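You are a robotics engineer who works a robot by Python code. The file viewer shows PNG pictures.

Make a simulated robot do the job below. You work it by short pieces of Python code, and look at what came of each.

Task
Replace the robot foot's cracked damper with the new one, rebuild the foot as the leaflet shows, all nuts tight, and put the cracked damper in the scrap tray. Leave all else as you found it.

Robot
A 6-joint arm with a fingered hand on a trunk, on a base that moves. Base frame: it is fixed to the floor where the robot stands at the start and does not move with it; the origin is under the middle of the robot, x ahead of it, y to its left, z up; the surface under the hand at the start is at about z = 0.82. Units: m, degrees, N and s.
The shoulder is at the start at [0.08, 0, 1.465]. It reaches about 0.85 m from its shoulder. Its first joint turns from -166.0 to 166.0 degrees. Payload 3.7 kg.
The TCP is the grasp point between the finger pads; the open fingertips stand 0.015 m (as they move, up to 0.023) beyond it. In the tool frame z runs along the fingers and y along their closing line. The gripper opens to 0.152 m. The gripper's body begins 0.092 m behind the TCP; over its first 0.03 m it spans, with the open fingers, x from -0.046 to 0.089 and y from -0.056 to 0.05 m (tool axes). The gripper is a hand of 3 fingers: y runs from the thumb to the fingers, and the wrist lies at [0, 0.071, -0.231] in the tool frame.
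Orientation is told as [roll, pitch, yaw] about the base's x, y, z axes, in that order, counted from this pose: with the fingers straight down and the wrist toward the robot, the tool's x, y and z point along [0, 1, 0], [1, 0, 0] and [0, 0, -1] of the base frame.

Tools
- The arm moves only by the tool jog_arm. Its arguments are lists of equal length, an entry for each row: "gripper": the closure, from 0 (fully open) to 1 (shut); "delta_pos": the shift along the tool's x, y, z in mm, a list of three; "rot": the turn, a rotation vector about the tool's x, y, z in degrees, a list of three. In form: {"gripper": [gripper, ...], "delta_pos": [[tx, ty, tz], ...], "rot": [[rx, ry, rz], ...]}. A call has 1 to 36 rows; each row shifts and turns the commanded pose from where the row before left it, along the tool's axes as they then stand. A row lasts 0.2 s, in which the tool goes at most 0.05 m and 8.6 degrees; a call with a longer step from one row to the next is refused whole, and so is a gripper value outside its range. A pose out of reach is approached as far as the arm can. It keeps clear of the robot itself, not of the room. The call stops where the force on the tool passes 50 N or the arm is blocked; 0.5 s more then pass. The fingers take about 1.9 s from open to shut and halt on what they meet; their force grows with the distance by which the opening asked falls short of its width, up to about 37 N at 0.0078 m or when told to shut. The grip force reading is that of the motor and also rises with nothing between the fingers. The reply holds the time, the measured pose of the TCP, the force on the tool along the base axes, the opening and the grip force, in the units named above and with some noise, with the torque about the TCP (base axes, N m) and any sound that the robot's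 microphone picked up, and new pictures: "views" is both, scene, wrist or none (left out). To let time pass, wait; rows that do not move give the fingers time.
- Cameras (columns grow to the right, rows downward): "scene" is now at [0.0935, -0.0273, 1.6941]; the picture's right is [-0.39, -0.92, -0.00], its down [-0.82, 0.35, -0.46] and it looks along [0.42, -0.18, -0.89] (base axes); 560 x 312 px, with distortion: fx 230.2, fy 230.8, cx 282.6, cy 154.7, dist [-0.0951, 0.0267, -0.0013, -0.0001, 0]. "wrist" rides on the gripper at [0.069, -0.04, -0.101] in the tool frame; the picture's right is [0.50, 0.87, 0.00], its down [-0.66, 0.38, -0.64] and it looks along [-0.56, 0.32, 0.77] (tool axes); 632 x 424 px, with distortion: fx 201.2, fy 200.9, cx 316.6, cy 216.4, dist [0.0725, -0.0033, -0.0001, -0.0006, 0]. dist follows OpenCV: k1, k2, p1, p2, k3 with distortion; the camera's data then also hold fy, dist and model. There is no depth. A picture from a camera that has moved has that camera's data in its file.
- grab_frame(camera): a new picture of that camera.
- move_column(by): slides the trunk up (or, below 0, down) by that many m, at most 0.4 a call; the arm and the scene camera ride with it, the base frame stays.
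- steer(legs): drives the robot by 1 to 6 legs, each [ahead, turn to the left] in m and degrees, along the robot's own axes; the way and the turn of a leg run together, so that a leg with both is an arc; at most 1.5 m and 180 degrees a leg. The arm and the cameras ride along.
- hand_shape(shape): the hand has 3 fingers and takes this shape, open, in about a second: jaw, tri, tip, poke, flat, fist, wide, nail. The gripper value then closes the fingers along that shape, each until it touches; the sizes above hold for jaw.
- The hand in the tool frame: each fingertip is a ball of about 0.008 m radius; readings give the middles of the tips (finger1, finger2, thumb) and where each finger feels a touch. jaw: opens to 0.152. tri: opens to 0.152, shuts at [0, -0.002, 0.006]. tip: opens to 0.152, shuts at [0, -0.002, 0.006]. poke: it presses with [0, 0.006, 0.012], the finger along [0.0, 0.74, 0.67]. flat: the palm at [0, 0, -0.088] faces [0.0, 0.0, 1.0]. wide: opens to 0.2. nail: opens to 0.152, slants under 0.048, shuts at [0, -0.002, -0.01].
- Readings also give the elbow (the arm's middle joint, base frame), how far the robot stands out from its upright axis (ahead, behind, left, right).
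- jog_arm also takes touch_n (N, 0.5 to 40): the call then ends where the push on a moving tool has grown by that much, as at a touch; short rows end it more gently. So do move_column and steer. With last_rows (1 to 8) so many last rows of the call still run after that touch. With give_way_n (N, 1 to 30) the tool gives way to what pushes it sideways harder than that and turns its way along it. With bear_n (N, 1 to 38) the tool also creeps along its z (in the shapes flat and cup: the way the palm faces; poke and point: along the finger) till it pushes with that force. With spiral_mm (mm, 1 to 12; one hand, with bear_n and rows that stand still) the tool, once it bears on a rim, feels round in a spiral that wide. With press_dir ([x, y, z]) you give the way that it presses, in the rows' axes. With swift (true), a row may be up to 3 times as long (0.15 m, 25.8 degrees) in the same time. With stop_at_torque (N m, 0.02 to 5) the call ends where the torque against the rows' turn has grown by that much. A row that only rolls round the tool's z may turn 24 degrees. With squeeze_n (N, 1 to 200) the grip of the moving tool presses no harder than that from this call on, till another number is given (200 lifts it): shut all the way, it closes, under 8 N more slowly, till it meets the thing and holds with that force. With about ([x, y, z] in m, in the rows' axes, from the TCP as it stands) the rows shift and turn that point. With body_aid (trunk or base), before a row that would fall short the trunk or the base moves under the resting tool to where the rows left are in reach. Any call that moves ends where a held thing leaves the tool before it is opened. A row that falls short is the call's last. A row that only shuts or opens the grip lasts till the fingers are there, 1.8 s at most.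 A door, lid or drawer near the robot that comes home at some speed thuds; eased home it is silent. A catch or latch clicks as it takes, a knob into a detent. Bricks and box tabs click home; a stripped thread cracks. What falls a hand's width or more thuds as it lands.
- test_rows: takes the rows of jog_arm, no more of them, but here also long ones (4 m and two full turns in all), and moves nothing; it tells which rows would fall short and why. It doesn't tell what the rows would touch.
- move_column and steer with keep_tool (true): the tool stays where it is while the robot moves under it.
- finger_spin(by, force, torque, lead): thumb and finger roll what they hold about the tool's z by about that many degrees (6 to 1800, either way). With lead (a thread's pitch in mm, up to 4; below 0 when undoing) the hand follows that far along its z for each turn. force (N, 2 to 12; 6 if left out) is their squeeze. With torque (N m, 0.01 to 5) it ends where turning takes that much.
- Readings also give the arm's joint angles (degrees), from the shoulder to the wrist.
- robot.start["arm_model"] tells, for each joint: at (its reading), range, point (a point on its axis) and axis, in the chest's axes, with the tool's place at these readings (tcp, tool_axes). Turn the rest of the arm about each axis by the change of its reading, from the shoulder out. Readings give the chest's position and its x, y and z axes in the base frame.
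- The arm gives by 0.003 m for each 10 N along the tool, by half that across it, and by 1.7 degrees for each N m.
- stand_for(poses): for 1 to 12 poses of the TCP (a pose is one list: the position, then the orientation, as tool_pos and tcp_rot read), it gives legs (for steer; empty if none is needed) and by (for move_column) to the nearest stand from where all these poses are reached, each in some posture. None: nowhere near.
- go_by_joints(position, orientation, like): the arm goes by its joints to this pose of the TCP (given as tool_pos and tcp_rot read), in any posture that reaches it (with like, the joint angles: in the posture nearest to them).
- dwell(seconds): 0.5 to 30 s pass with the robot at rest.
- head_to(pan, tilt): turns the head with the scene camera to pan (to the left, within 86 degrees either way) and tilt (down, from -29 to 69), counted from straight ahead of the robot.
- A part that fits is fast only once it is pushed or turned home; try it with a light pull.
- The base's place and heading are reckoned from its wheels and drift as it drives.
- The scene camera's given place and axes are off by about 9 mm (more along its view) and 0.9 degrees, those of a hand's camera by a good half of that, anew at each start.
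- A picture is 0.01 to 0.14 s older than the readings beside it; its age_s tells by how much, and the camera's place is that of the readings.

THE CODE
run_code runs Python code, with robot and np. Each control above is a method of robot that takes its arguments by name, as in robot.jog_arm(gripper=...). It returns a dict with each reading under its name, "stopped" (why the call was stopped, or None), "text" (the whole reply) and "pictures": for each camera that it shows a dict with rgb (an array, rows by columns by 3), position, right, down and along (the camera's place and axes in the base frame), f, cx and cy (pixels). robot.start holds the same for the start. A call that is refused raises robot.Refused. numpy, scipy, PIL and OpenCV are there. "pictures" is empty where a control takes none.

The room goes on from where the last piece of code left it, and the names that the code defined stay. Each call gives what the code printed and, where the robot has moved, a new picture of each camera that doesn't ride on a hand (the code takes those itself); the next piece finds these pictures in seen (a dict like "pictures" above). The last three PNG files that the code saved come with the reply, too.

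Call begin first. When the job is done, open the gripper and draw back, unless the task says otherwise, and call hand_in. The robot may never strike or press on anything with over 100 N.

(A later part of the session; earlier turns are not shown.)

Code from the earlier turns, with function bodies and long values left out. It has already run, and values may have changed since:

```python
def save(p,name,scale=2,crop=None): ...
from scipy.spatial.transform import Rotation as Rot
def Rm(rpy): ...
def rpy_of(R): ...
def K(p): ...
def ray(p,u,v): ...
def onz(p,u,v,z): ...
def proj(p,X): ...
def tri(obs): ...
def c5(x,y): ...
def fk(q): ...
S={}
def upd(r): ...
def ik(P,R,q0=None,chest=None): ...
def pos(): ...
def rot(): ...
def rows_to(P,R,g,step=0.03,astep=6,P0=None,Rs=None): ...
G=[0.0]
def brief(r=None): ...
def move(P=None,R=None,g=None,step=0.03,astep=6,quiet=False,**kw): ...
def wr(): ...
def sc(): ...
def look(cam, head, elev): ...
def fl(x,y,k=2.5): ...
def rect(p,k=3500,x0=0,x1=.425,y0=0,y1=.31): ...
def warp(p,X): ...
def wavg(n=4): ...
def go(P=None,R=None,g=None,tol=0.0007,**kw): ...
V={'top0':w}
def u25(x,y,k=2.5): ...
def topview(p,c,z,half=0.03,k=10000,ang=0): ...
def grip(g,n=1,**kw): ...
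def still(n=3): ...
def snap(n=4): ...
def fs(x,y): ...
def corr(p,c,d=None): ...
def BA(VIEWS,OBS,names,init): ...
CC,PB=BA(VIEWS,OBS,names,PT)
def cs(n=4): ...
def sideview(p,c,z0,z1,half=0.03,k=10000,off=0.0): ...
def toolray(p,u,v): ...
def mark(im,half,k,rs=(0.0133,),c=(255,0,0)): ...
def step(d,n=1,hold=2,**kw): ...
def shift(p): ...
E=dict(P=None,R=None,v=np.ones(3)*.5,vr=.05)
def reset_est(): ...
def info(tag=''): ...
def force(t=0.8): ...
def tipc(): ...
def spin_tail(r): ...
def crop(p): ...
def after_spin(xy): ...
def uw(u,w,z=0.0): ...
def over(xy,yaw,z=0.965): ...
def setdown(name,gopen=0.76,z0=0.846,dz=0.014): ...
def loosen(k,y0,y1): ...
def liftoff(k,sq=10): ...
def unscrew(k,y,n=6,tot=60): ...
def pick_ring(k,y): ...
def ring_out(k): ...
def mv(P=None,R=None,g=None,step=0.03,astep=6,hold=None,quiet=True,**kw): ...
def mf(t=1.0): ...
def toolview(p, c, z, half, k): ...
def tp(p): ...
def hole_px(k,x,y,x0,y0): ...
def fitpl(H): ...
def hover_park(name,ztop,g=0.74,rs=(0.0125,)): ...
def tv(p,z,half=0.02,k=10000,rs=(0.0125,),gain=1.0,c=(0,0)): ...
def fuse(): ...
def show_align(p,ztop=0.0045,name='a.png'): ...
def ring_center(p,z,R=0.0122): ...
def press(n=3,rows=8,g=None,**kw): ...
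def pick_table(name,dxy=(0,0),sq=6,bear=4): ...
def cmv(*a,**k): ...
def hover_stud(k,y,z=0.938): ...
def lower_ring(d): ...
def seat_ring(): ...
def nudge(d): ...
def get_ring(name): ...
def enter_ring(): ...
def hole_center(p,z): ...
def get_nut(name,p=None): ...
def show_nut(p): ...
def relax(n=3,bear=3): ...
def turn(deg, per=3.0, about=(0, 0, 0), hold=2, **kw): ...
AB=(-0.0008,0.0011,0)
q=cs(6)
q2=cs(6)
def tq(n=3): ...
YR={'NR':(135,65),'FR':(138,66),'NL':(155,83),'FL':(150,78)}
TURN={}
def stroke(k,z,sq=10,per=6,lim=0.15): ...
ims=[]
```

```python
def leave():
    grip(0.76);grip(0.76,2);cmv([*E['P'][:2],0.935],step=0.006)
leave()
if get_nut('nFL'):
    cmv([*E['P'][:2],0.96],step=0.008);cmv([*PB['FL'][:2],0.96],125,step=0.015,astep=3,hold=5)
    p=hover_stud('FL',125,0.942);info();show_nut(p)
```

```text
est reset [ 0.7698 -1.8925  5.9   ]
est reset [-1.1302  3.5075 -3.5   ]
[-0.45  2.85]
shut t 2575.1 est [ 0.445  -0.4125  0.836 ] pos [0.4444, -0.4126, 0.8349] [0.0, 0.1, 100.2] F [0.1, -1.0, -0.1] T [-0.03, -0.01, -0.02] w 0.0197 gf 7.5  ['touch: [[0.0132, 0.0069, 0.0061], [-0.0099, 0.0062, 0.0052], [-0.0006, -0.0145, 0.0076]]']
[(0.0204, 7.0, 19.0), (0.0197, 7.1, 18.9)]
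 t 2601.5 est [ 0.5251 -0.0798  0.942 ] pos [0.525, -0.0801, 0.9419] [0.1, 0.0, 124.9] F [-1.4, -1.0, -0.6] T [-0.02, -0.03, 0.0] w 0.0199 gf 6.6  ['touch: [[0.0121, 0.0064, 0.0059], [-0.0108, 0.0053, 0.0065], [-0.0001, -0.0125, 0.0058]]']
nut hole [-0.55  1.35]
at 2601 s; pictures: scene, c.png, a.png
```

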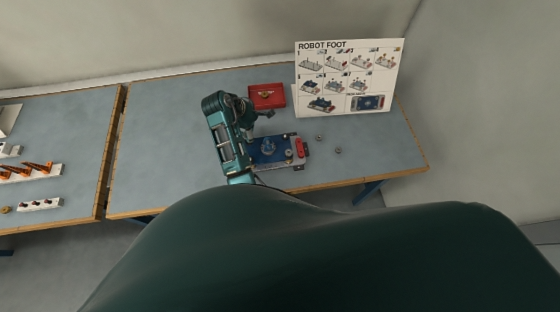

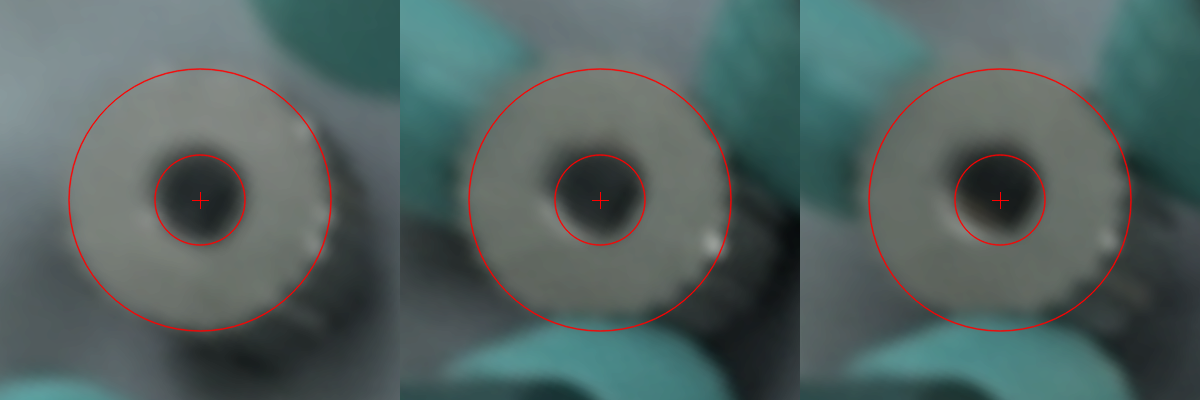

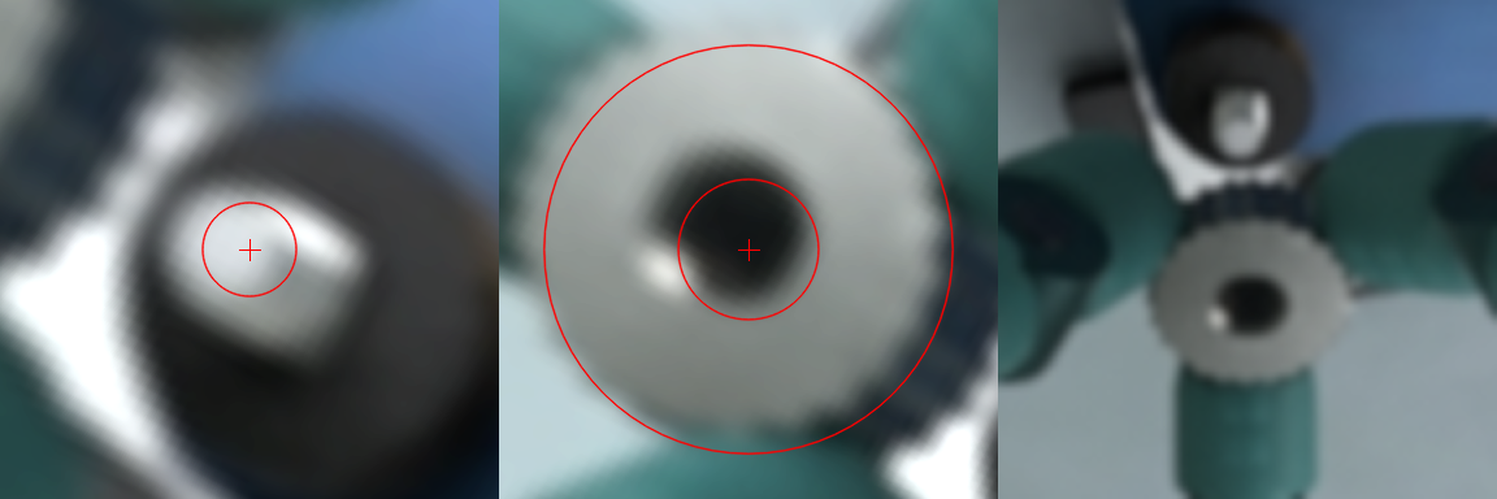

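```python
def set_nut(d):
    nudge(d)
    cmv([*E['P'][:2],0.925],step=0.004);cmv([*E['P'][:2],0.915],step=0.003)
    mv([*E['P'][:2],0.900],step=0.0007,touch_n=3)
    press(3,10);relax(4);f=mf(0.8);print('rest',f,S['tool_pos']);return cs(6)
def start_nut(k):
    y1,y0=YR[k];y=rpy_of(E['R'])[2];AB=(0,0.0005,0)
    if y1-y>3: turn(-(y1-y),about=AB,bear_n=3);print(S['tool_pos'],S['force'],S['ft_torque'])
    for i in range(3):
        turn((y1-y0)/3,about=AB,bear_n=3);print(S['tool_pos'],S['force'],S['ft_torque'])
        if S['stopped']: raise Exception(S['stopped'])
    TURN[k]=y1-y0;q=cs(6);z0=E['P'][2]
    mv(E['P']+[0,0,0.004],step=0.0005,touch_n=5);f=mf(0.8);print('pull',f,S['tool_pos'])
    ok=f[2]<-1.5
    mv(E['P']+[0,0,-0.0007])
    return q,ok
q=set_nut((-1.6,0.1));ims=[q]
if S['tool_pos'][2]<0.9068:
    q2,ok=start_nut('FL');print(ok);ims.append(q2)
save(np.hstack([x['rgb'][130:260,250:385] for x in ims]),'a.png',5)
```

```text
t 2610.0 est [ 0.5264 -0.0787  0.9048] pos [0.5255, -0.079, 0.9048] [0.1, 0.1, 124.9] F [1.3, -1.6, 0.2] T [0.02, -0.02, -0.01] w 0.0205 gf 6.9 stopped in row 17: the force on the tool changed by as much as was asked; the commanded pose now lies on the row's line, as far along as the tool got ['touch: [[0.0114, 0.0069, 0.0061], [-0.0111, 0.0056, 0.0063], [0.0003, -0.0135, 0.0058]]']
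  F [ 0.4  -0.3   2.58] [0.5255, -0.0791, 0.9043]
rest [ 0.72 -0.08  2.72] [0.5255, -0.0791, 0.9043]
[0.5263, -0.0795, 0.9031] [1.0, -1.5, 3.3] [0.03, 0.01, -0.16]
[0.5263, -0.0795, 0.903] [0.2, -1.7, 3.7] [0.0, -0.01, 0.05]
[0.5263, -0.0797, 0.9031] [0.0, -1.9, 1.8] [-0.02, -0.01, 0.01]
[0.5261, -0.0797, 0.9028] [-0.8, -2.6, 1.7] [-0.02, -0.02, -0.01]
 t 2627.2 est [ 0.526  -0.0787  0.9033] pos [0.5261, -0.0799, 0.9033] [-0.1, 0.3, 78.2] F [0.9, -2.2, -3.4] T [0.0, -0.03, 0.01] w 0.0205 gf 10.5 stopped in row 11: the force on the tool changed by as much as was asked; the commanded pose now lies on the row's line, as far along as the tool got ['touch: [[0.0121, 0.0085, 0.0066], [-0.0118, 0.0056, 0.0055], [0.0012, -0.0131, 0.0052]]']
pull [ 1.19 -1.67 -2.87] [0.5261, -0.0799, 0.9033]
True
at 2629 s; pictures: scene, a.png
```

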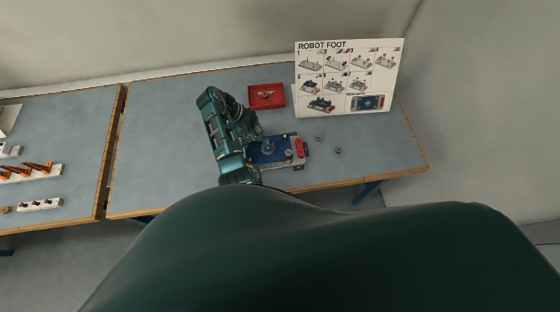

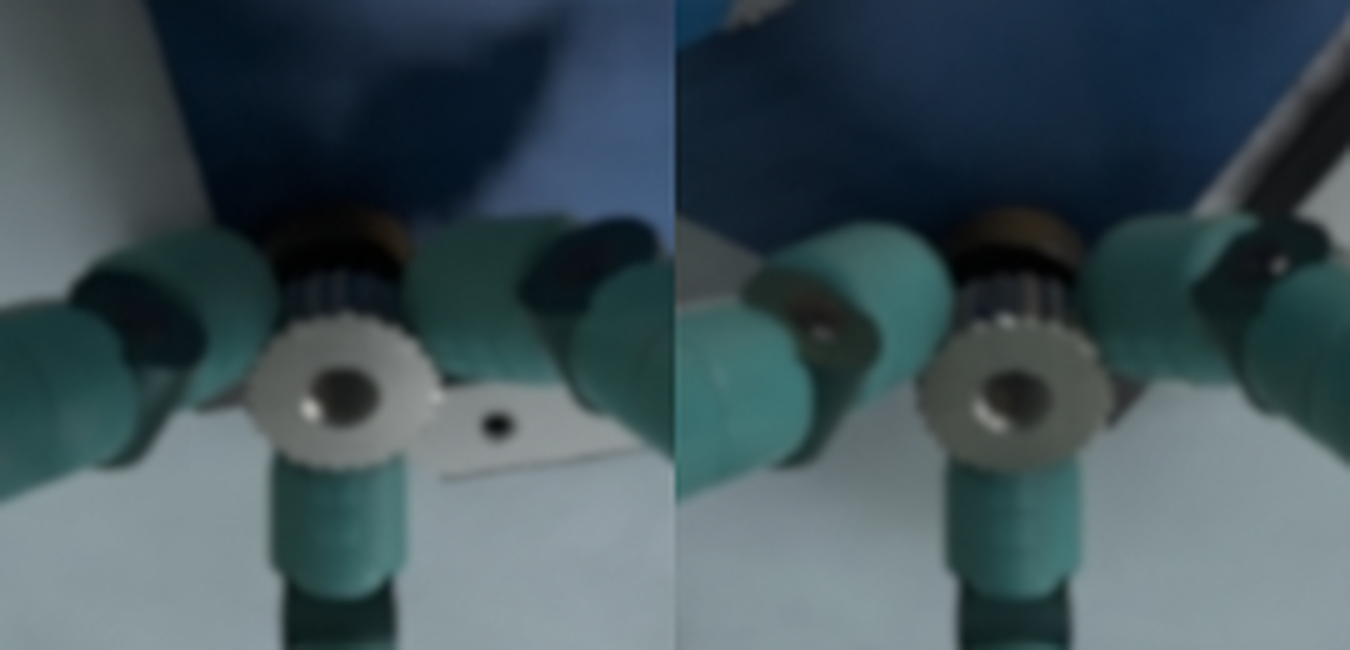

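```python
def rundown(k):
    ims=[]
    for i in range(22):
        T,st=stroke(k,max(0.8995,0.9045-TURN[k]/360*0.00125));ims.append(crop(cs(3)))
        if st or T>0.09: break
    save(np.hstack(ims[::-1][::4][::-1]),'b.png',3)
    return TURN[k]>1250
if rundown('FL'):
    leave()
    if get_nut('nNL'):
        cmv([*E['P'][:2],0.96],step=0.008);cmv([*PB['NR'][:2],0.96],120,step=0.015,astep=3);cmv([*PB['NL'][:2],0.96],155,step=0.015,astep=3,hold=5)
        p=hover_stud('NL',155,0.942);info();show_nut(p)
```

```text
FL turned 144 T 0.005 F [0.1, -0.9, 0.7] z 0.9039 w 0.0224  []
FL turned 216 T 0.005 F [0.0, 0.1, 0.0] z 0.9031 w 0.0227  []
FL turned 288 T 0.01 F [-0.1, 0.4, 0.3] z 0.9029 w 0.0208  []
FL turned 360 T 0.005 F [-1.0, -0.3, -1.9] z 0.9033 w 0.0212  []
FL turned 431 T 0.025 F [-2.7, -0.6, -0.5] z 0.9038 w 0.0214  []
FL turned 503 T 0.045 F [-3.0, 0.7, 0.5] z 0.904 w 0.0199  []
FL turned 576 T 0.03 F [-2.5, 0.8, 0.3] z 0.9029 w 0.0231  []
FL turned 647 T 0.025 F [-3.0, 0.0, 0.1] z 0.9045 w 0.0243  []
FL turned 719 T -0.005 F [1.4, 0.4, 0.6] z 0.9036 w 0.0227  []
FL turned 790 T 0.035 F [-0.1, 2.5, 0.1] z 0.9031 w 0.0231  []
FL turned 863 T 0.03 F [-1.0, 3.2, -0.7] z 0.9019 w 0.0222  []
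FL turned 935 T 0.04 F [-2.3, 3.0, -0.3] z 0.9032 w 0.0217  []
FL turned 1007 T 0.01 F [1.3, 2.5, -0.1] z 0.9024 w 0.0229  []
FL turned 1079 T 0.0 F [1.3, 1.8, 1.6] z 0.9027 w 0.0239  []
FL turned 1151 T 0.01 F [-2.9, 0.9, -0.3] z 0.9028 w 0.0205  []
FL turned 1223 T 0.02 F [-1.9, 2.3, 0.4] z 0.9018 w 0.0219  []
est reset [ 1.2036 -1.8777  3.4476]
FL turned 1296 T 0.015 F [1.5, -3.5, 3.3] z 0.902 w 0.0242  []
FL turned 1368 T 0.08 F [3.7, 4.5, 0.1] z 0.8989 w 0.0232  []
 t 2836.3 est [ 0.5249 -0.0789  0.8977] pos [0.5249, -0.0789, 0.8977] [-0.1, 0.0, 106.4] F [0.7, 0.8, -0.3] T [0.02, 0.01, 0.11] w 0.0245 gf 10.0 stopped in row 9: the torque grew by the amount asked; the commanded pose is now the measured one ['touch: [[0.0108, 0.0055, 0.0065], [-0.0105, 0.007, 0.0059], [-0.0003, -0.0138, 0.0068]]']
FL turned 1411 T 0.13 F [-0.3, 0.6, 0.4] z 0.8977 w 0.0242 STOP []
[-2.15  0.85]
shut t 2858.1 est [ 0.383  -0.3981  0.8362] pos [0.3819, -0.3983, 0.8369] [-0.1, -0.2, 99.8] F [-0.5, 0.1, -0.4] T [0.01, -0.02, 0.01] w 0.0196 gf 7.2  ['touch: [[0.0118, 0.0067, 0.0062], [-0.0118, 0.0058, 0.0058], [-0.0007, -0.0126, 0.0076]]']
[(0.02, 6.9, 19.2), (0.02, 7.1, 19.2)]
 t 2885.0 est [ 0.4518 -0.0613  0.942 ] pos [0.4522, -0.0598, 0.9422] [0.2, 0.0, 155.2] F [0.6, 0.0, -0.8] T [0.01, -0.01, -0.01] w 0.0197 gf 7.5  ['touch: [[0.0123, 0.0072, 0.0058], [-0.0121, 0.006, 0.0059], [-0.0007, -0.0119, 0.0069]]']
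nut hole [-0.65  1.75]
at 2885 s; pictures: scene, b.png, c.png, a.png
```

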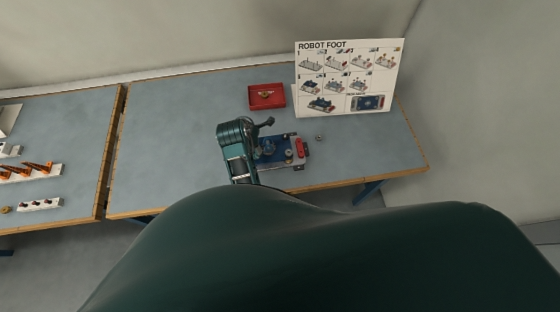

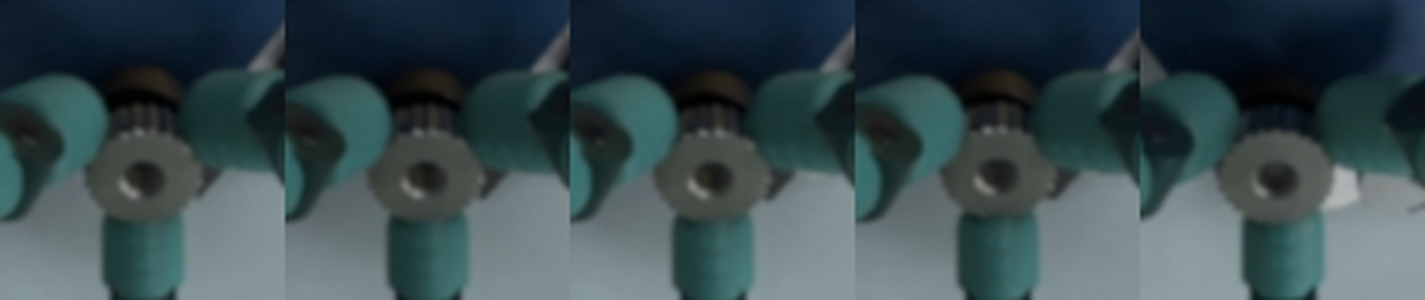

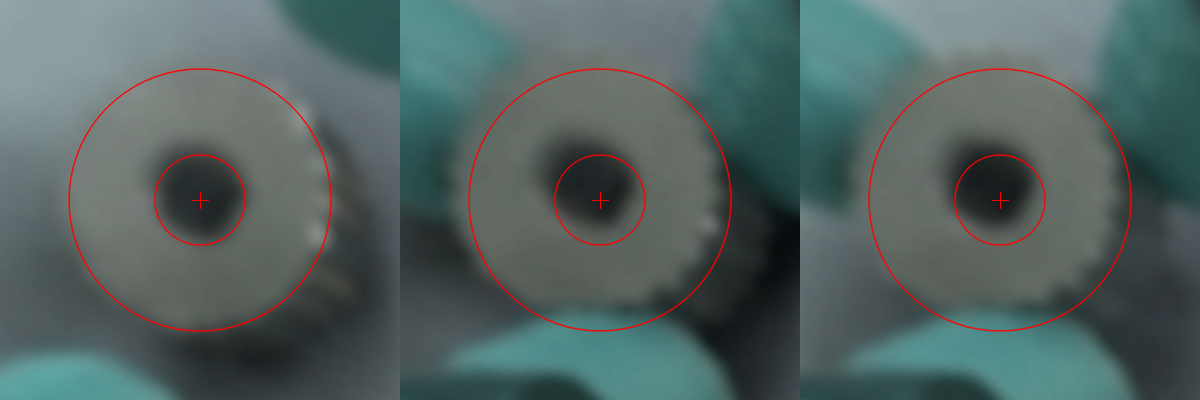

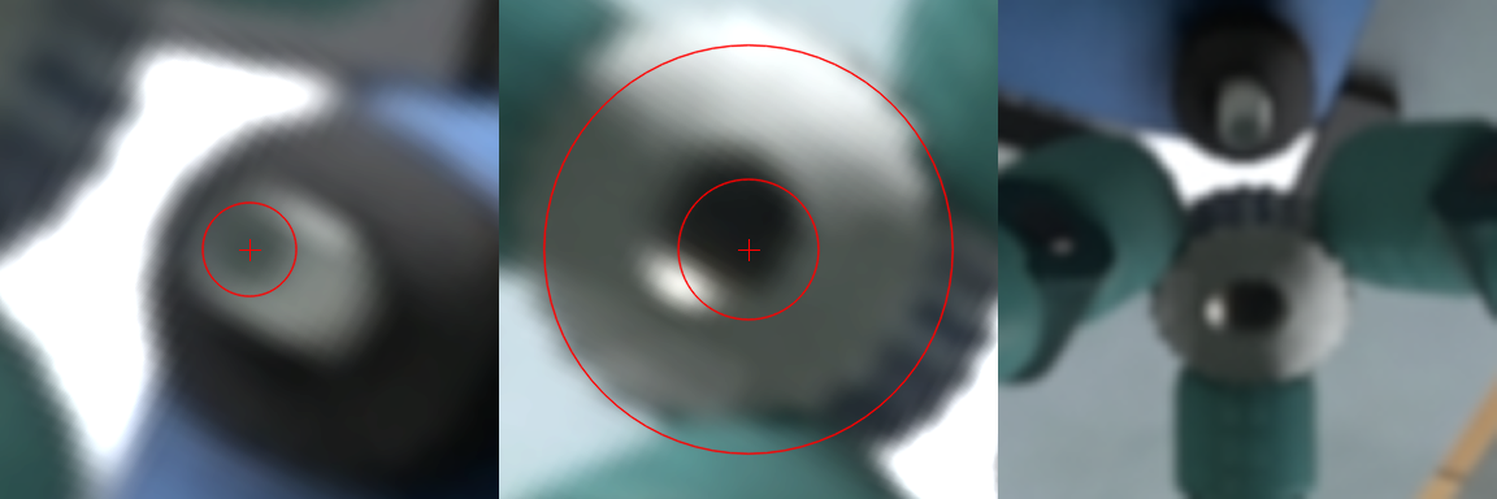

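```python
q=set_nut((0,0.1));ims=[q];ok=False
if S['tool_pos'][2]<0.9068:
    q2,ok=start_nut('NL');print(ok);ims.append(q2)
save(np.hstack([x['rgb'][130:260,250:385] for x in ims]),'a.png',5)
```

```text
t 2893.3 est [ 0.4519 -0.0613  0.9048] pos [0.4511, -0.0605, 0.9048] [0.2, -0.1, 155.2] F [3.4, -1.1, -2.8] T [0.02, -0.03, -0.01] w 0.0204 gf 9.8 stopped in row 16: the force on the tool changed by as much as was asked; the commanded pose now lies on the row's line, as far along as the tool got ['touch: [[0.0114, 0.0075, 0.0066], [-0.0118, 0.0059, 0.006], [-0.0001, -0.0133, 0.0058]]']
  F [ 2.49 -0.96  2.34] [0.4511, -0.061, 0.9043]
  F [ 0.65 -0.39  2.61] [0.4514, -0.0612, 0.9043]
rest [ 0.73 -0.35  2.29] [0.4514, -0.0612, 0.9043]
[0.4515, -0.0615, 0.9042] [1.7, -1.0, 4.0] [-0.01, 0.02, 0.04]
[0.4526, -0.0624, 0.9044] [2.9, -1.3, 0.7] [-0.01, -0.04, 0.06]
[0.4522, -0.0626, 0.9043] [3.1, -0.8, 3.2] [-0.02, 0.02, 0.02]
pull [-0.94 -2.64 -3.71] [0.4516, -0.0615, 0.9041]
True
at 2913 s; pictures: scene, a.png
```

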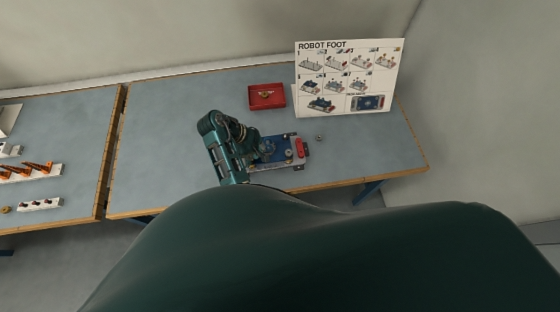

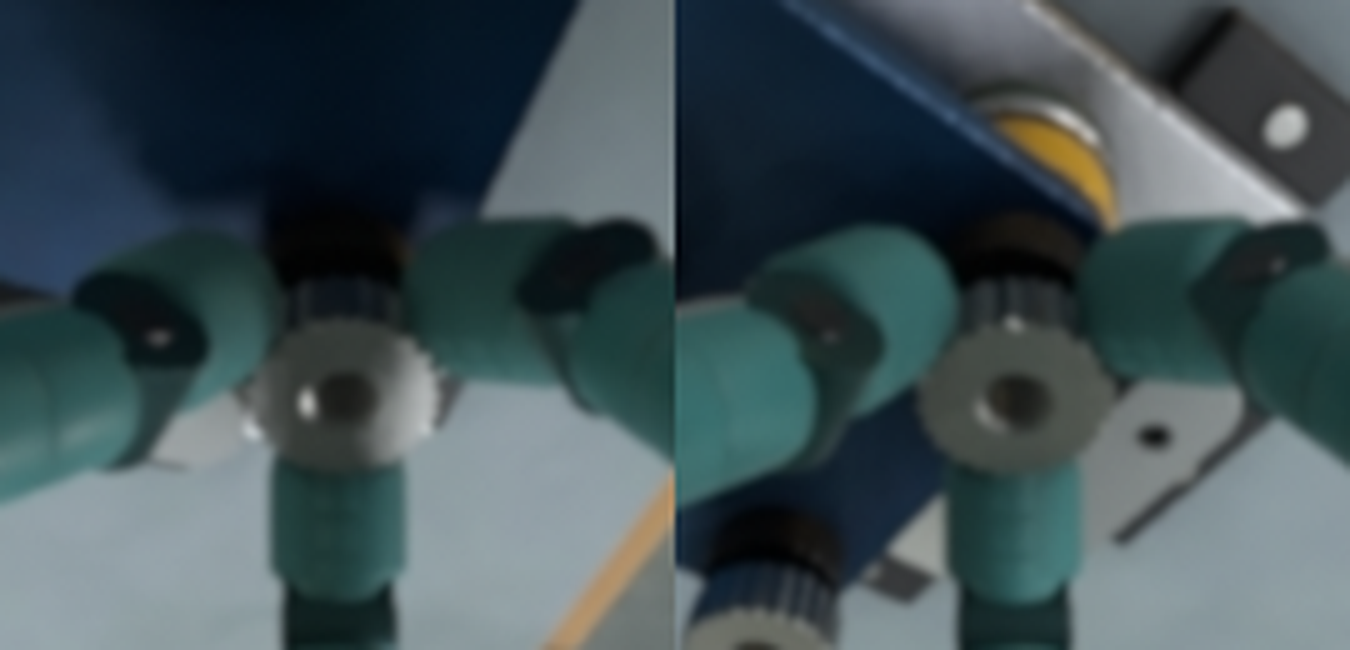

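```python
def resync():
    grip(0.775);grip(0.775,3);E['P'][2]=pos()[2];E['v']=np.ones(3)*.6
resync()
if rundown('NL'):
    leave()
    if get_nut('nFR'):
        p=hover_stud('FR',138,0.942);info();show_nut(p)
```

```text
NL turned 144 T 0.03 F [-0.3, 3.4, -0.2] z 0.9034 w 0.0216  []
NL turned 216 T 0.035 F [-2.9, 1.1, 0.1] z 0.9039 w 0.0227  []
NL turned 288 T 0.05 F [-1.6, 0.2, 0.5] z 0.9041 w 0.022  []
NL turned 360 T 0.05 F [-2.3, -1.4, -0.6] z 0.9026 w 0.022  []
NL turned 432 T 0.045 F [-3.6, -1.9, -0.5] z 0.9032 w 0.0229  []
NL turned 504 T 0.025 F [-2.2, 0.7, -0.3] z 0.9025 w 0.0213  []
NL turned 576 T 0.01 F [-3.1, 0.3, -0.1] z 0.9027 w 0.0227  []
NL turned 648 T 0.035 F [-3.2, -0.8, 0.7] z 0.9047 w 0.0231  []
NL turned 720 T -0.01 F [-1.8, -2.4, 0.2] z 0.9028 w 0.0204  []
NL turned 792 T 0.045 F [-3.0, -0.2, 0.0] z 0.9036 w 0.0236  []
NL turned 864 T 0.005 F [-0.4, -0.3, -0.3] z 0.9017 w 0.0222  []
NL turned 936 T 0.025 F [-1.3, -2.9, -0.7] z 0.9028 w 0.023  []
NL turned 1008 T 0.04 F [-1.8, 1.0, 0.1] z 0.9033 w 0.0222  []
NL turned 1080 T 0.035 F [-0.5, -0.3, 0.6] z 0.9029 w 0.0209  []
NL turned 1152 T 0.015 F [-3.2, 0.8, 0.6] z 0.9035 w 0.0224  []
NL turned 1224 T 0.025 F [0.0, -1.7, -1.1] z 0.9031 w 0.0226  []
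est reset [ 0.5442 -0.9749  4.3486]
NL turned 1295 T 0.04 F [0.0, -0.7, 6.2] z 0.9029 w 0.0232  []
NL turned 1368 T 0.03 F [2.8, -0.7, 0.1] z 0.8976 w 0.0249  []
NL turned 1440 T 0.155 F [3.3, -1.6, -0.3] z 0.8978 w 0.0211  []
est reset [  1.0245   1.5041 -20.4   ]
[-0.95  0.65]
shut t 3143.3 est [ 0.4621 -0.351   0.8365] pos [0.4614, -0.3522, 0.8381] [-0.2, 0.0, 100.1] F [-0.2, -0.4, 0.6] T [0.0, -0.03, -0.01] w 0.0237 gf 6.7  ['touch: [[0.011, 0.0078, 0.0061], [-0.011, 0.0057, 0.0061], [-0.0004, -0.013, 0.0062]]']
[(0.0239, 7.5, 19.2), (0.0234, 7.0, 18.9)]
 t 3166.5 est [ 0.492  -0.2148  0.942 ] pos [0.4921, -0.2139, 0.9418] [-0.1, -0.2, 137.9] F [0.5, -0.4, -0.1] T [-0.01, 0.01, 0.01] w 0.0239 gf 7.0  ['touch: [[0.0109, 0.0072, 0.0056], [-0.0116, 0.0056, 0.0051], [-0.0007, -0.0133, 0.0061]]']
nut hole [-1.05  0.45]
at 3166 s; pictures: scene, b.png, c.png, a.png
```

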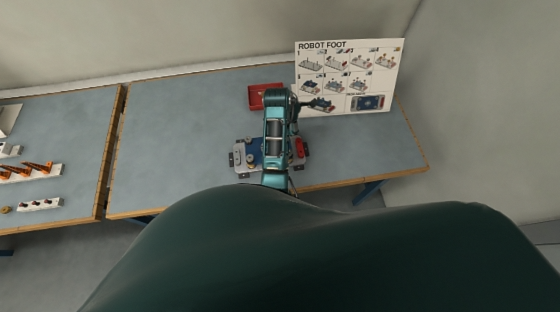

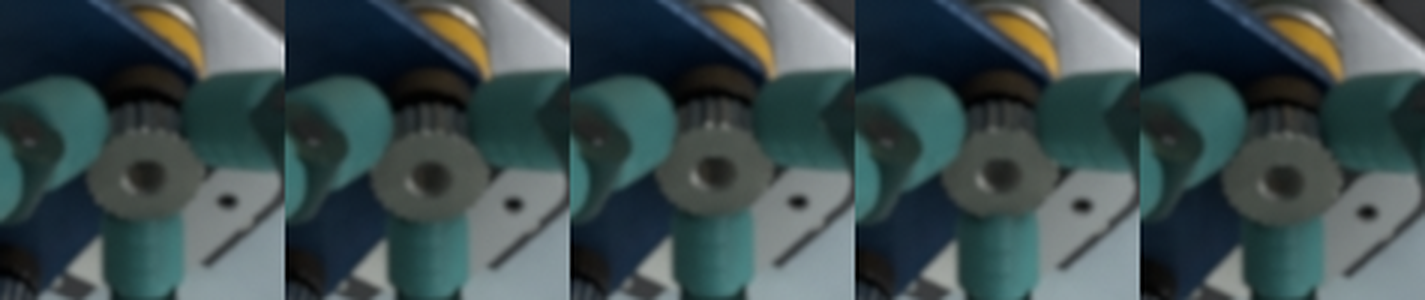

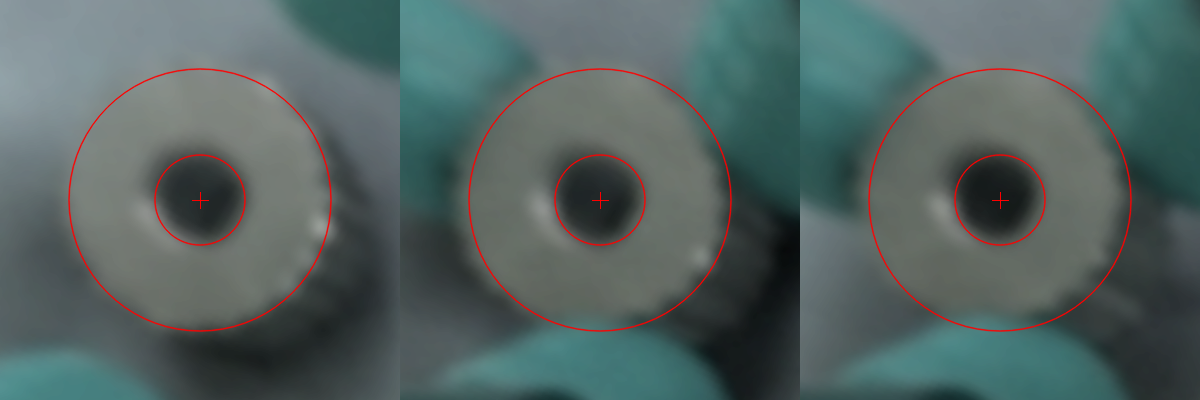

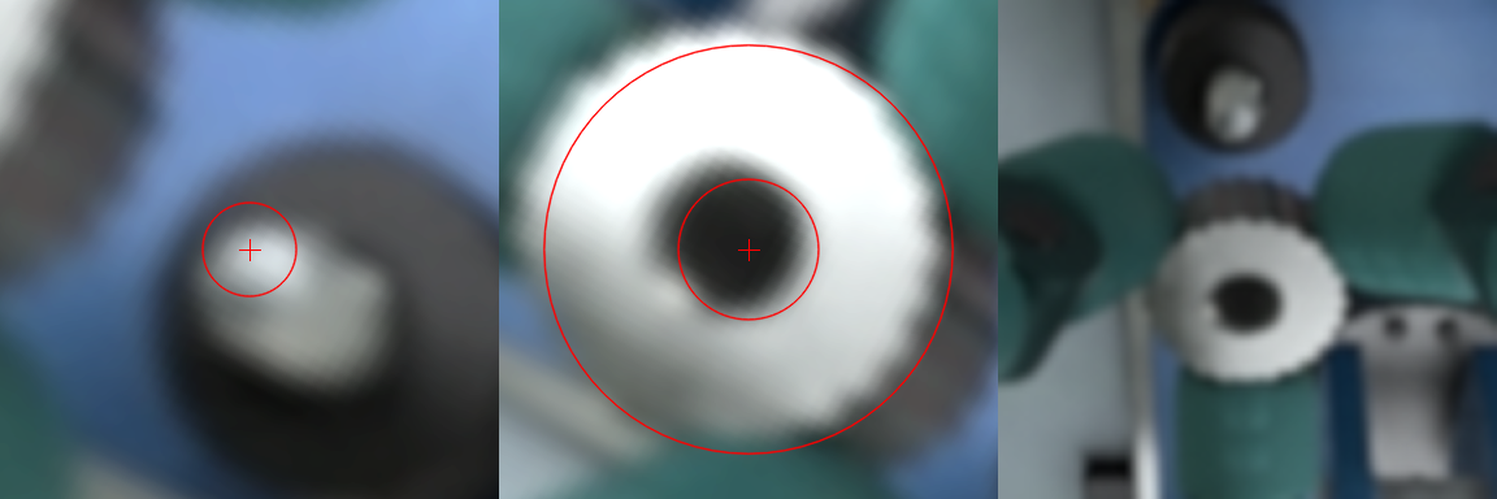

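```python
def leave():
    grip(0.76);grip(0.76,2);E['P'][2]=pos()[2];cmv([*E['P'][:2],0.905],115,astep=5);cmv([*E['P'][:2],0.965],step=0.008)
    assert pos()[2]>0.96
q=set_nut((0.2,-0.9));ims=[q];ok=False
if S['tool_pos'][2]<0.9075:
    q2,ok=start_nut('FR');print(ok);ims.append(q2)
save(np.hstack([x['rgb'][130:260,250:385] for x in ims]),'a.png',5)
```

```text
t 3175.4 est [ 0.493  -0.2154  0.9053] pos [0.4926, -0.216, 0.9053] [-0.1, -0.2, 137.9] F [-0.1, 0.0, 1.2] T [0.01, 0.01, -0.02] w 0.0249 gf 7.7 stopped in row 18: the force on the tool changed by as much as was asked; the commanded pose now lies on the row's line, as far along as the tool got ['touch: [[0.0106, 0.007, 0.0045], [-0.0113, 0.0057, 0.0053], [-0.0003, -0.0131, 0.005]]']
  F [ 0.3  -0.26  2.34] [0.4926, -0.216, 0.9052]
rest [ 0.69 -0.2   2.23] [0.4926, -0.216, 0.9051]
[0.4924, -0.2159, 0.905] [2.8, -0.4, 3.1] [0.0, 0.0, -0.01]
[0.4925, -0.2158, 0.9048] [2.7, -0.8, 1.6] [-0.02, -0.01, 0.04]
[0.4924, -0.2152, 0.9042] [4.0, -1.1, 3.5] [0.02, -0.01, 0.0]
pull [ 2.03 -0.18 -3.93] [0.4909, -0.2157, 0.9039]
True
at 3192 s; pictures: scene, a.png
```

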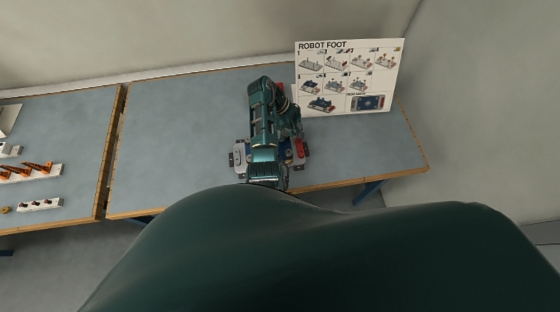

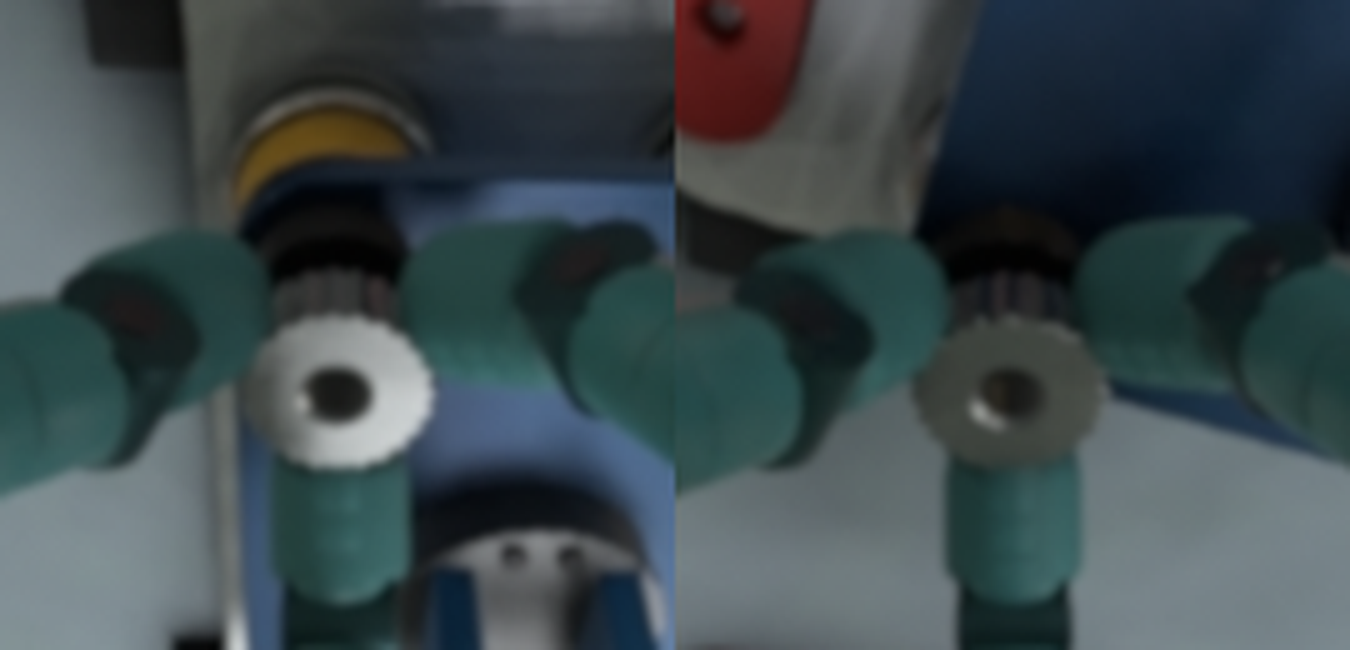

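```python
def stroke(k,z,sq=10,per=6,lim=0.15):
    y1,y0=YR[k];xy=PB[k][:2]
    grip(0.775);E['P'][2]=0.4*E['P'][2]+0.6*pos()[2];E['v']=np.ones(3)*.25
    cmv([*xy,z],y1,astep=8,hold=4)
    grip(1.0,1,squeeze_n=sq);grip(1.0,2)
    yb=S['tcp_rot'][2]
    r=mv(E['P']-[0,0,(y1-y0)/360*0.00125],y0,astep=per,hold=2,stop_at_torque=lim)
    d=yb-S['tcp_rot'][2];TURN[k]+=d
    T=tq(2)
    print(k,'turned',round(TURN[k]),'T',T,'F',S['force'],'z',S['tool_pos'][2],'w',S['width'],'STOP' if r['stopped'] else '',[l for l in r['text'].split('\n') if l.startswith('heard')])
    return T,r['stopped']
resync()
print(rundown('FR'))
```

```text
FR turned 144 T 0.035 F [2.6, -0.3, -0.2] z 0.9035 w 0.023  []
FR turned 216 T 0.025 F [0.3, 2.4, -0.3] z 0.9029 w 0.0233  []
FR turned 288 T 0.015 F [0.4, 3.2, 2.6] z 0.9039 w 0.021  []
FR turned 360 T 0.03 F [2.9, -0.1, 0.1] z 0.9036 w 0.0218  []
FR turned 433 T 0.025 F [2.4, -1.7, -0.1] z 0.9028 w 0.0228  []
FR turned 505 T 0.005 F [2.3, -1.1, 1.5] z 0.9025 w 0.0205  []
FR turned 577 T 0.015 F [4.7, -1.1, 0.2] z 0.9042 w 0.0245  []
FR turned 649 T 0.03 F [2.3, -0.7, 0.4] z 0.9025 w 0.0233  []
FR turned 721 T 0.03 F [3.0, 1.2, -0.1] z 0.9009 w 0.0226  []
FR turned 793 T 0.035 F [0.3, 2.6, 0.4] z 0.9027 w 0.0267  []
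FR turned 865 T 0.035 F [2.6, -0.2, 0.3] z 0.9015 w 0.0229  []
FR turned 938 T 0.025 F [4.1, -1.3, 0.1] z 0.9016 w 0.0233  []
FR turned 1010 T 0.005 F [3.2, 1.6, -0.9] z 0.9026 w 0.0232  []
FR turned 1082 T 0.025 F [1.0, 2.7, -0.1] z 0.9005 w 0.0244  []
FR turned 1154 T 0.035 F [5.1, 0.5, 1.3] z 0.9003 w 0.0248  []
FR turned 1226 T 0.005 F [1.3, -0.1, -0.4] z 0.9001 w 0.0224  []
FR turned 1298 T 0.01 F [2.0, -1.3, -0.3] z 0.8995 w 0.0222  []
FR turned 1369 T 0.085 F [1.6, -0.8, 0.7] z 0.8996 w 0.0221  []
FR turned 1441 T 0.2 F [2.4, -1.9, -0.6] z 0.8991 w 0.0214  []
True
at 3394 s; pictures: scene, b.png
```

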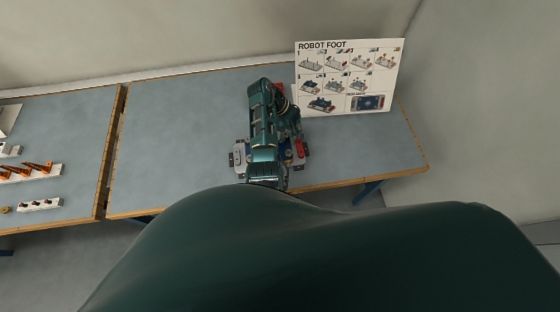

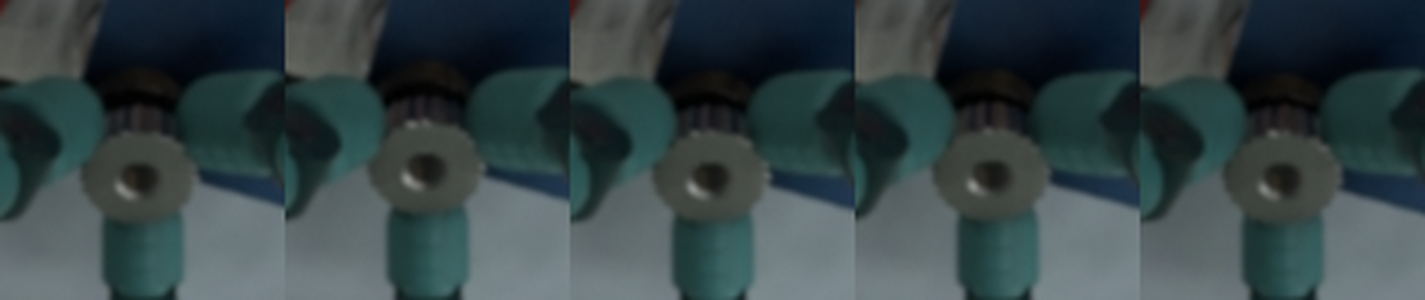

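```python
def tighten(k,target=0.34,stepdeg=6,maxdeg=72):
    y1,y0=YR[k];xy=PB[k][:2]
    grip(0.77);E['P'][2]=0.4*E['P'][2]+0.6*pos()[2];E['v']=np.ones(3)*.25
    cmv([*xy,0.8995],y1,astep=6,step=0.005,hold=4)
    grip(1.0,1,squeeze_n=8);grip(1.0,2);grip(1.0,4,squeeze_n=30)
    a=cs(6);log=[(0,tq(3))];d=0
    while d<maxdeg:
        d+=stepdeg;r=mv(None,y1-d,astep=2,hold=1);T=tq(4);log.append((d,T))
        h=[l for l in r['text'].split('\n') if l.startswith('heard')]
        if h: print(h);break
        if r['stopped'] or T>=target: break
    TURN[k]+=d;print(k,TURN[k],log,S['force'],S['grasp_force']);b=cs(6)
    save(np.hstack([x['rgb'][170:250,270:365] for x in(a,b)]),'a.png',7)
    return T
tighten('FR')
```

```text
FR 1501.2999999999997 [(0, -0.02), (6, 0.053), (12, 0.17), (18, 0.195), (24, 0.245), (30, 0.268), (36, 0.232), (42, 0.268), (48, 0.318), (54, 0.33), (60, 0.348)] [0.8, -0.5, 0.7] 30.1
at 3440 s; pictures: scene, a.png
```

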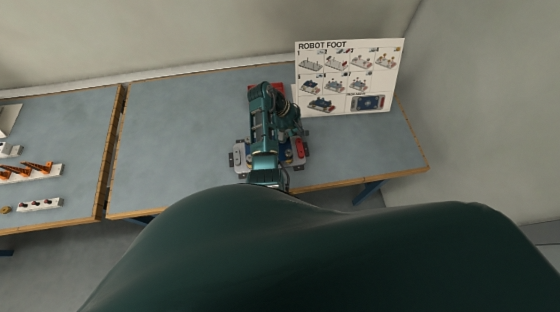

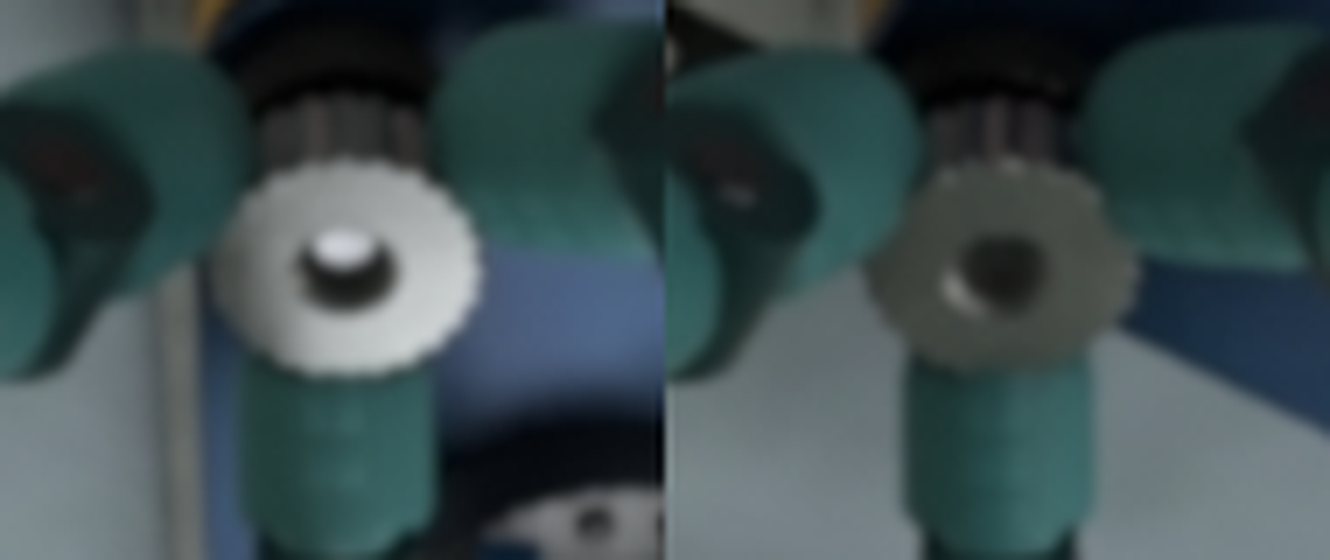

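```python
y=rpy_of(E['R'])[2];log=[]
for d in [6,12,15,18,21,24,27]:
    mv(None,y+d,astep=2,hold=1);log.append((d,tq(4)))
print(log);log=[]
for d in [15,9,3,0,-3,-6,-9,-12]:
    r=mv(None,y+d,astep=2,hold=1);log.append((d,tq(4)))
    if log[-1][1]>0.42 or 'heard' in r['text']: break
print(log)
```

```text
[(6, -0.073), (12, -0.278), (15, -0.27), (18, -0.273), (21, -0.26), (24, -0.258), (27, -0.217)]
[(15, 0.287), (9, 0.285), (3, 0.338), (0, 0.335), (-3, 0.36), (-6, 0.355), (-9, 0.365), (-12, 0.387)]
at 3489 s; pictures: scene
```

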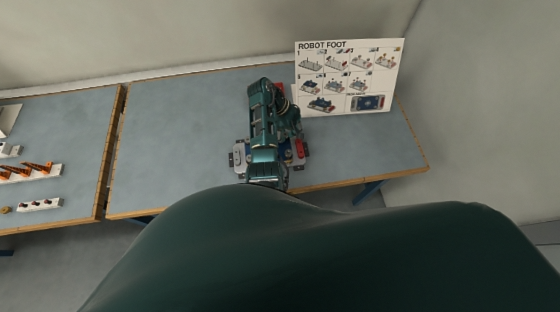

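```python
def goto_nut(k):
    leave();xy=PB[k][:2];G[0]=0.75
    cmv([*xy,0.965],120,step=0.02,hold=5);cmv([*xy,0.92],120,step=0.01);cmv([*xy,0.901],120,step=0.004,touch_n=5)
for k in ['NL','FL','NR']:
    goto_nut(k)
    for j in range(3):
        T=tighten(k,target=0.385,stepdeg=6,maxdeg=66)
        if T>=0.385 or T<0.15: break
    if T<0.385: break
```

```text
NL 1505.6 [(0, -0.017), (6, 0.075), (12, 0.227), (18, 0.235), (24, 0.24), (30, 0.26), (36, 0.277), (42, 0.292), (48, 0.3), (54, 0.343), (60, 0.35), (66, 0.36)] [-1.8, -0.8, -3.3] 29.7
NL 1517.6 [(0, -0.09), (6, 0.273), (12, 0.393)] [2.2, 0.9, 0.8] 29.9
FL 1477.1999999999998 [(0, 0.027), (6, 0.07), (12, 0.09), (18, 0.108), (24, 0.113), (30, 0.115), (36, 0.117), (42, 0.135), (48, 0.17), (54, 0.185), (60, 0.193), (66, 0.215)] [2.8, -0.9, -0.2] 30.4
FL 1531.1999999999998 [(0, -0.083), (6, 0.148), (12, 0.218), (18, 0.245), (24, 0.285), (30, 0.288), (36, 0.305), (42, 0.343), (48, 0.365), (54, 0.39)] [2.3, 1.3, 0.7] 30.0
NR 1469.7 [(0, -0.063), (6, 0.085), (12, 0.115), (18, 0.107), (24, 0.145), (30, 0.145), (36, 0.188), (42, 0.193), (48, 0.217), (54, 0.235), (60, 0.24), (66, 0.28)] [-1.5, 0.0, 0.0] 30.1
NR 1511.7 [(0, -0.083), (6, 0.245), (12, 0.212), (18, 0.253), (24, 0.265), (30, 0.255), (36, 0.375), (42, 0.4)] [0.6, -1.4, -2.2] 30.4
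at 3758 s; pictures: scene, a.png
```

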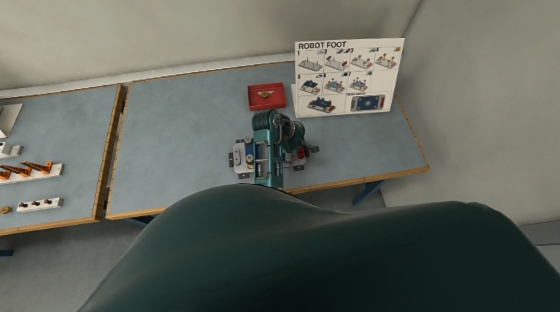

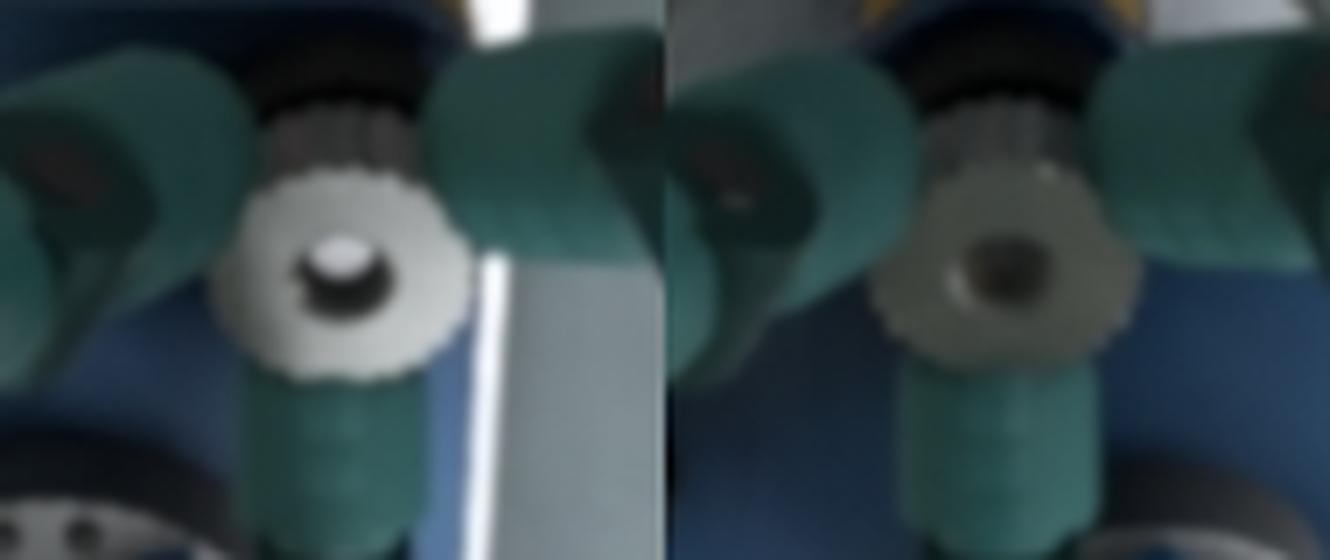

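```python
def recheck(k):
    y1,y0=YR[k];xy=PB[k][:2]
    grip(0.77);E['P'][2]=0.4*E['P'][2]+0.6*pos()[2];E['v']=np.ones(3)*.25
    cmv([*xy,0.8995],y1,astep=6,step=0.005,hold=4)
    grip(1.0,1,squeeze_n=8);grip(1.0,2);grip(1.0,4,squeeze_n=30)
    log=[(0,tq(3))];d=0;n=0
    while d<66:
        d+=3 if log[-1][1]>0.33 else 5
        r=mv(None,y1-d,astep=2,hold=1);T=tq(4);log.append((d,T))
        if 'heard' in r['text']: print(r['text']);break
        n=n+1 if T>=0.37 else 0
        if n>=2 or T>0.47 or r['stopped']: break
    print(k,log,S['force'])
recheck('NR')
for k in ['FR','FL','NL']:
    goto_nut(k);recheck(k)
leave()
```

```text
NR [(0, -0.13), (5, 0.177), (10, 0.392), (13, 0.407)] [-1.5, -0.3, -0.4]
FR [(0, -0.107), (5, 0.147), (10, 0.338), (13, 0.303), (18, 0.34), (21, 0.36), (24, 0.375), (27, 0.378)] [1.5, -4.0, 0.1]
FL [(0, 0.1), (5, 0.385), (8, 0.425)] [1.9, 1.6, -3.0]
est reset [4.8442 0.0251 2.6   ]
est reset [-4.0558  0.3251  1.9   ]
NL [(0, -0.017), (5, 0.115), (10, 0.307), (15, 0.34), (18, 0.335), (21, 0.367), (24, 0.38), (27, 0.39)] [-0.7, 3.4, 1.1]
at 3897 s; pictures: scene
```

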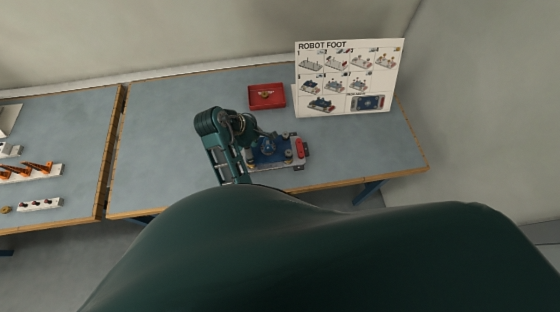

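```python
for k in ['FR','NR','FL','NL']:
    goto_nut(k);recheck(k)
leave()
```

```text
FR [(0, 0.047), (5, 0.338), (8, 0.393), (11, 0.415)] [1.6, -0.3, 0.1]
NR [(0, -0.047), (5, 0.265), (10, 0.305), (15, 0.397), (18, 0.405)] [-1.8, -1.9, -3.6]
est reset [-0.7653 -1.4574  4.1   ]
FL [(0, 0.057), (5, 0.355), (8, 0.435), (11, 0.443)] [-1.4, -0.7, 1.3]
NL [(0, 0.07), (5, 0.368), (8, 0.395), (11, 0.402)] [2.2, -2.1, 0.2]
at 4021 s; pictures: scene
```

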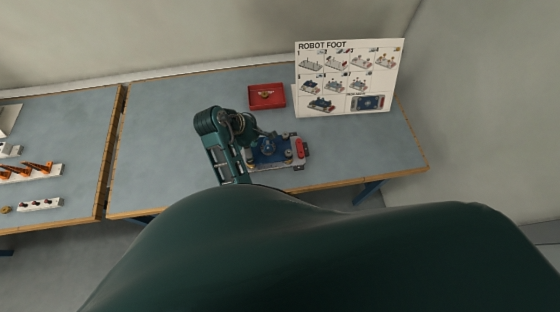

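```python
cmv([0.46,-0.10,0.99],120,g=0.0,step=0.02)
upd(robot.move_column(by=0.065,keep_tool=True));print(S['chest position']);reset_est()
cmv([0.48,-0.14,1.02],90,step=0.02);still(3);pt=cs(6)
P,R=look([0.29,-0.12,0.99],-14,-18)
cmv(P+[0,0,0.05],R,step=0.015,astep=4,hold=5);cmv(P,R,step=0.006,touch_n=5);still(3);ps=cs(8)
save(np.vstack([x['rgb'][::-1,::-1][195:375,160:480] for x in (V['side0'],ps)]),'a.png',4)
save(pt,'b.png',2.2)
```

```text
[0.0001, 0.0002, 1.4595]
at 4035 s; pictures: scene, a.png, b.png
```

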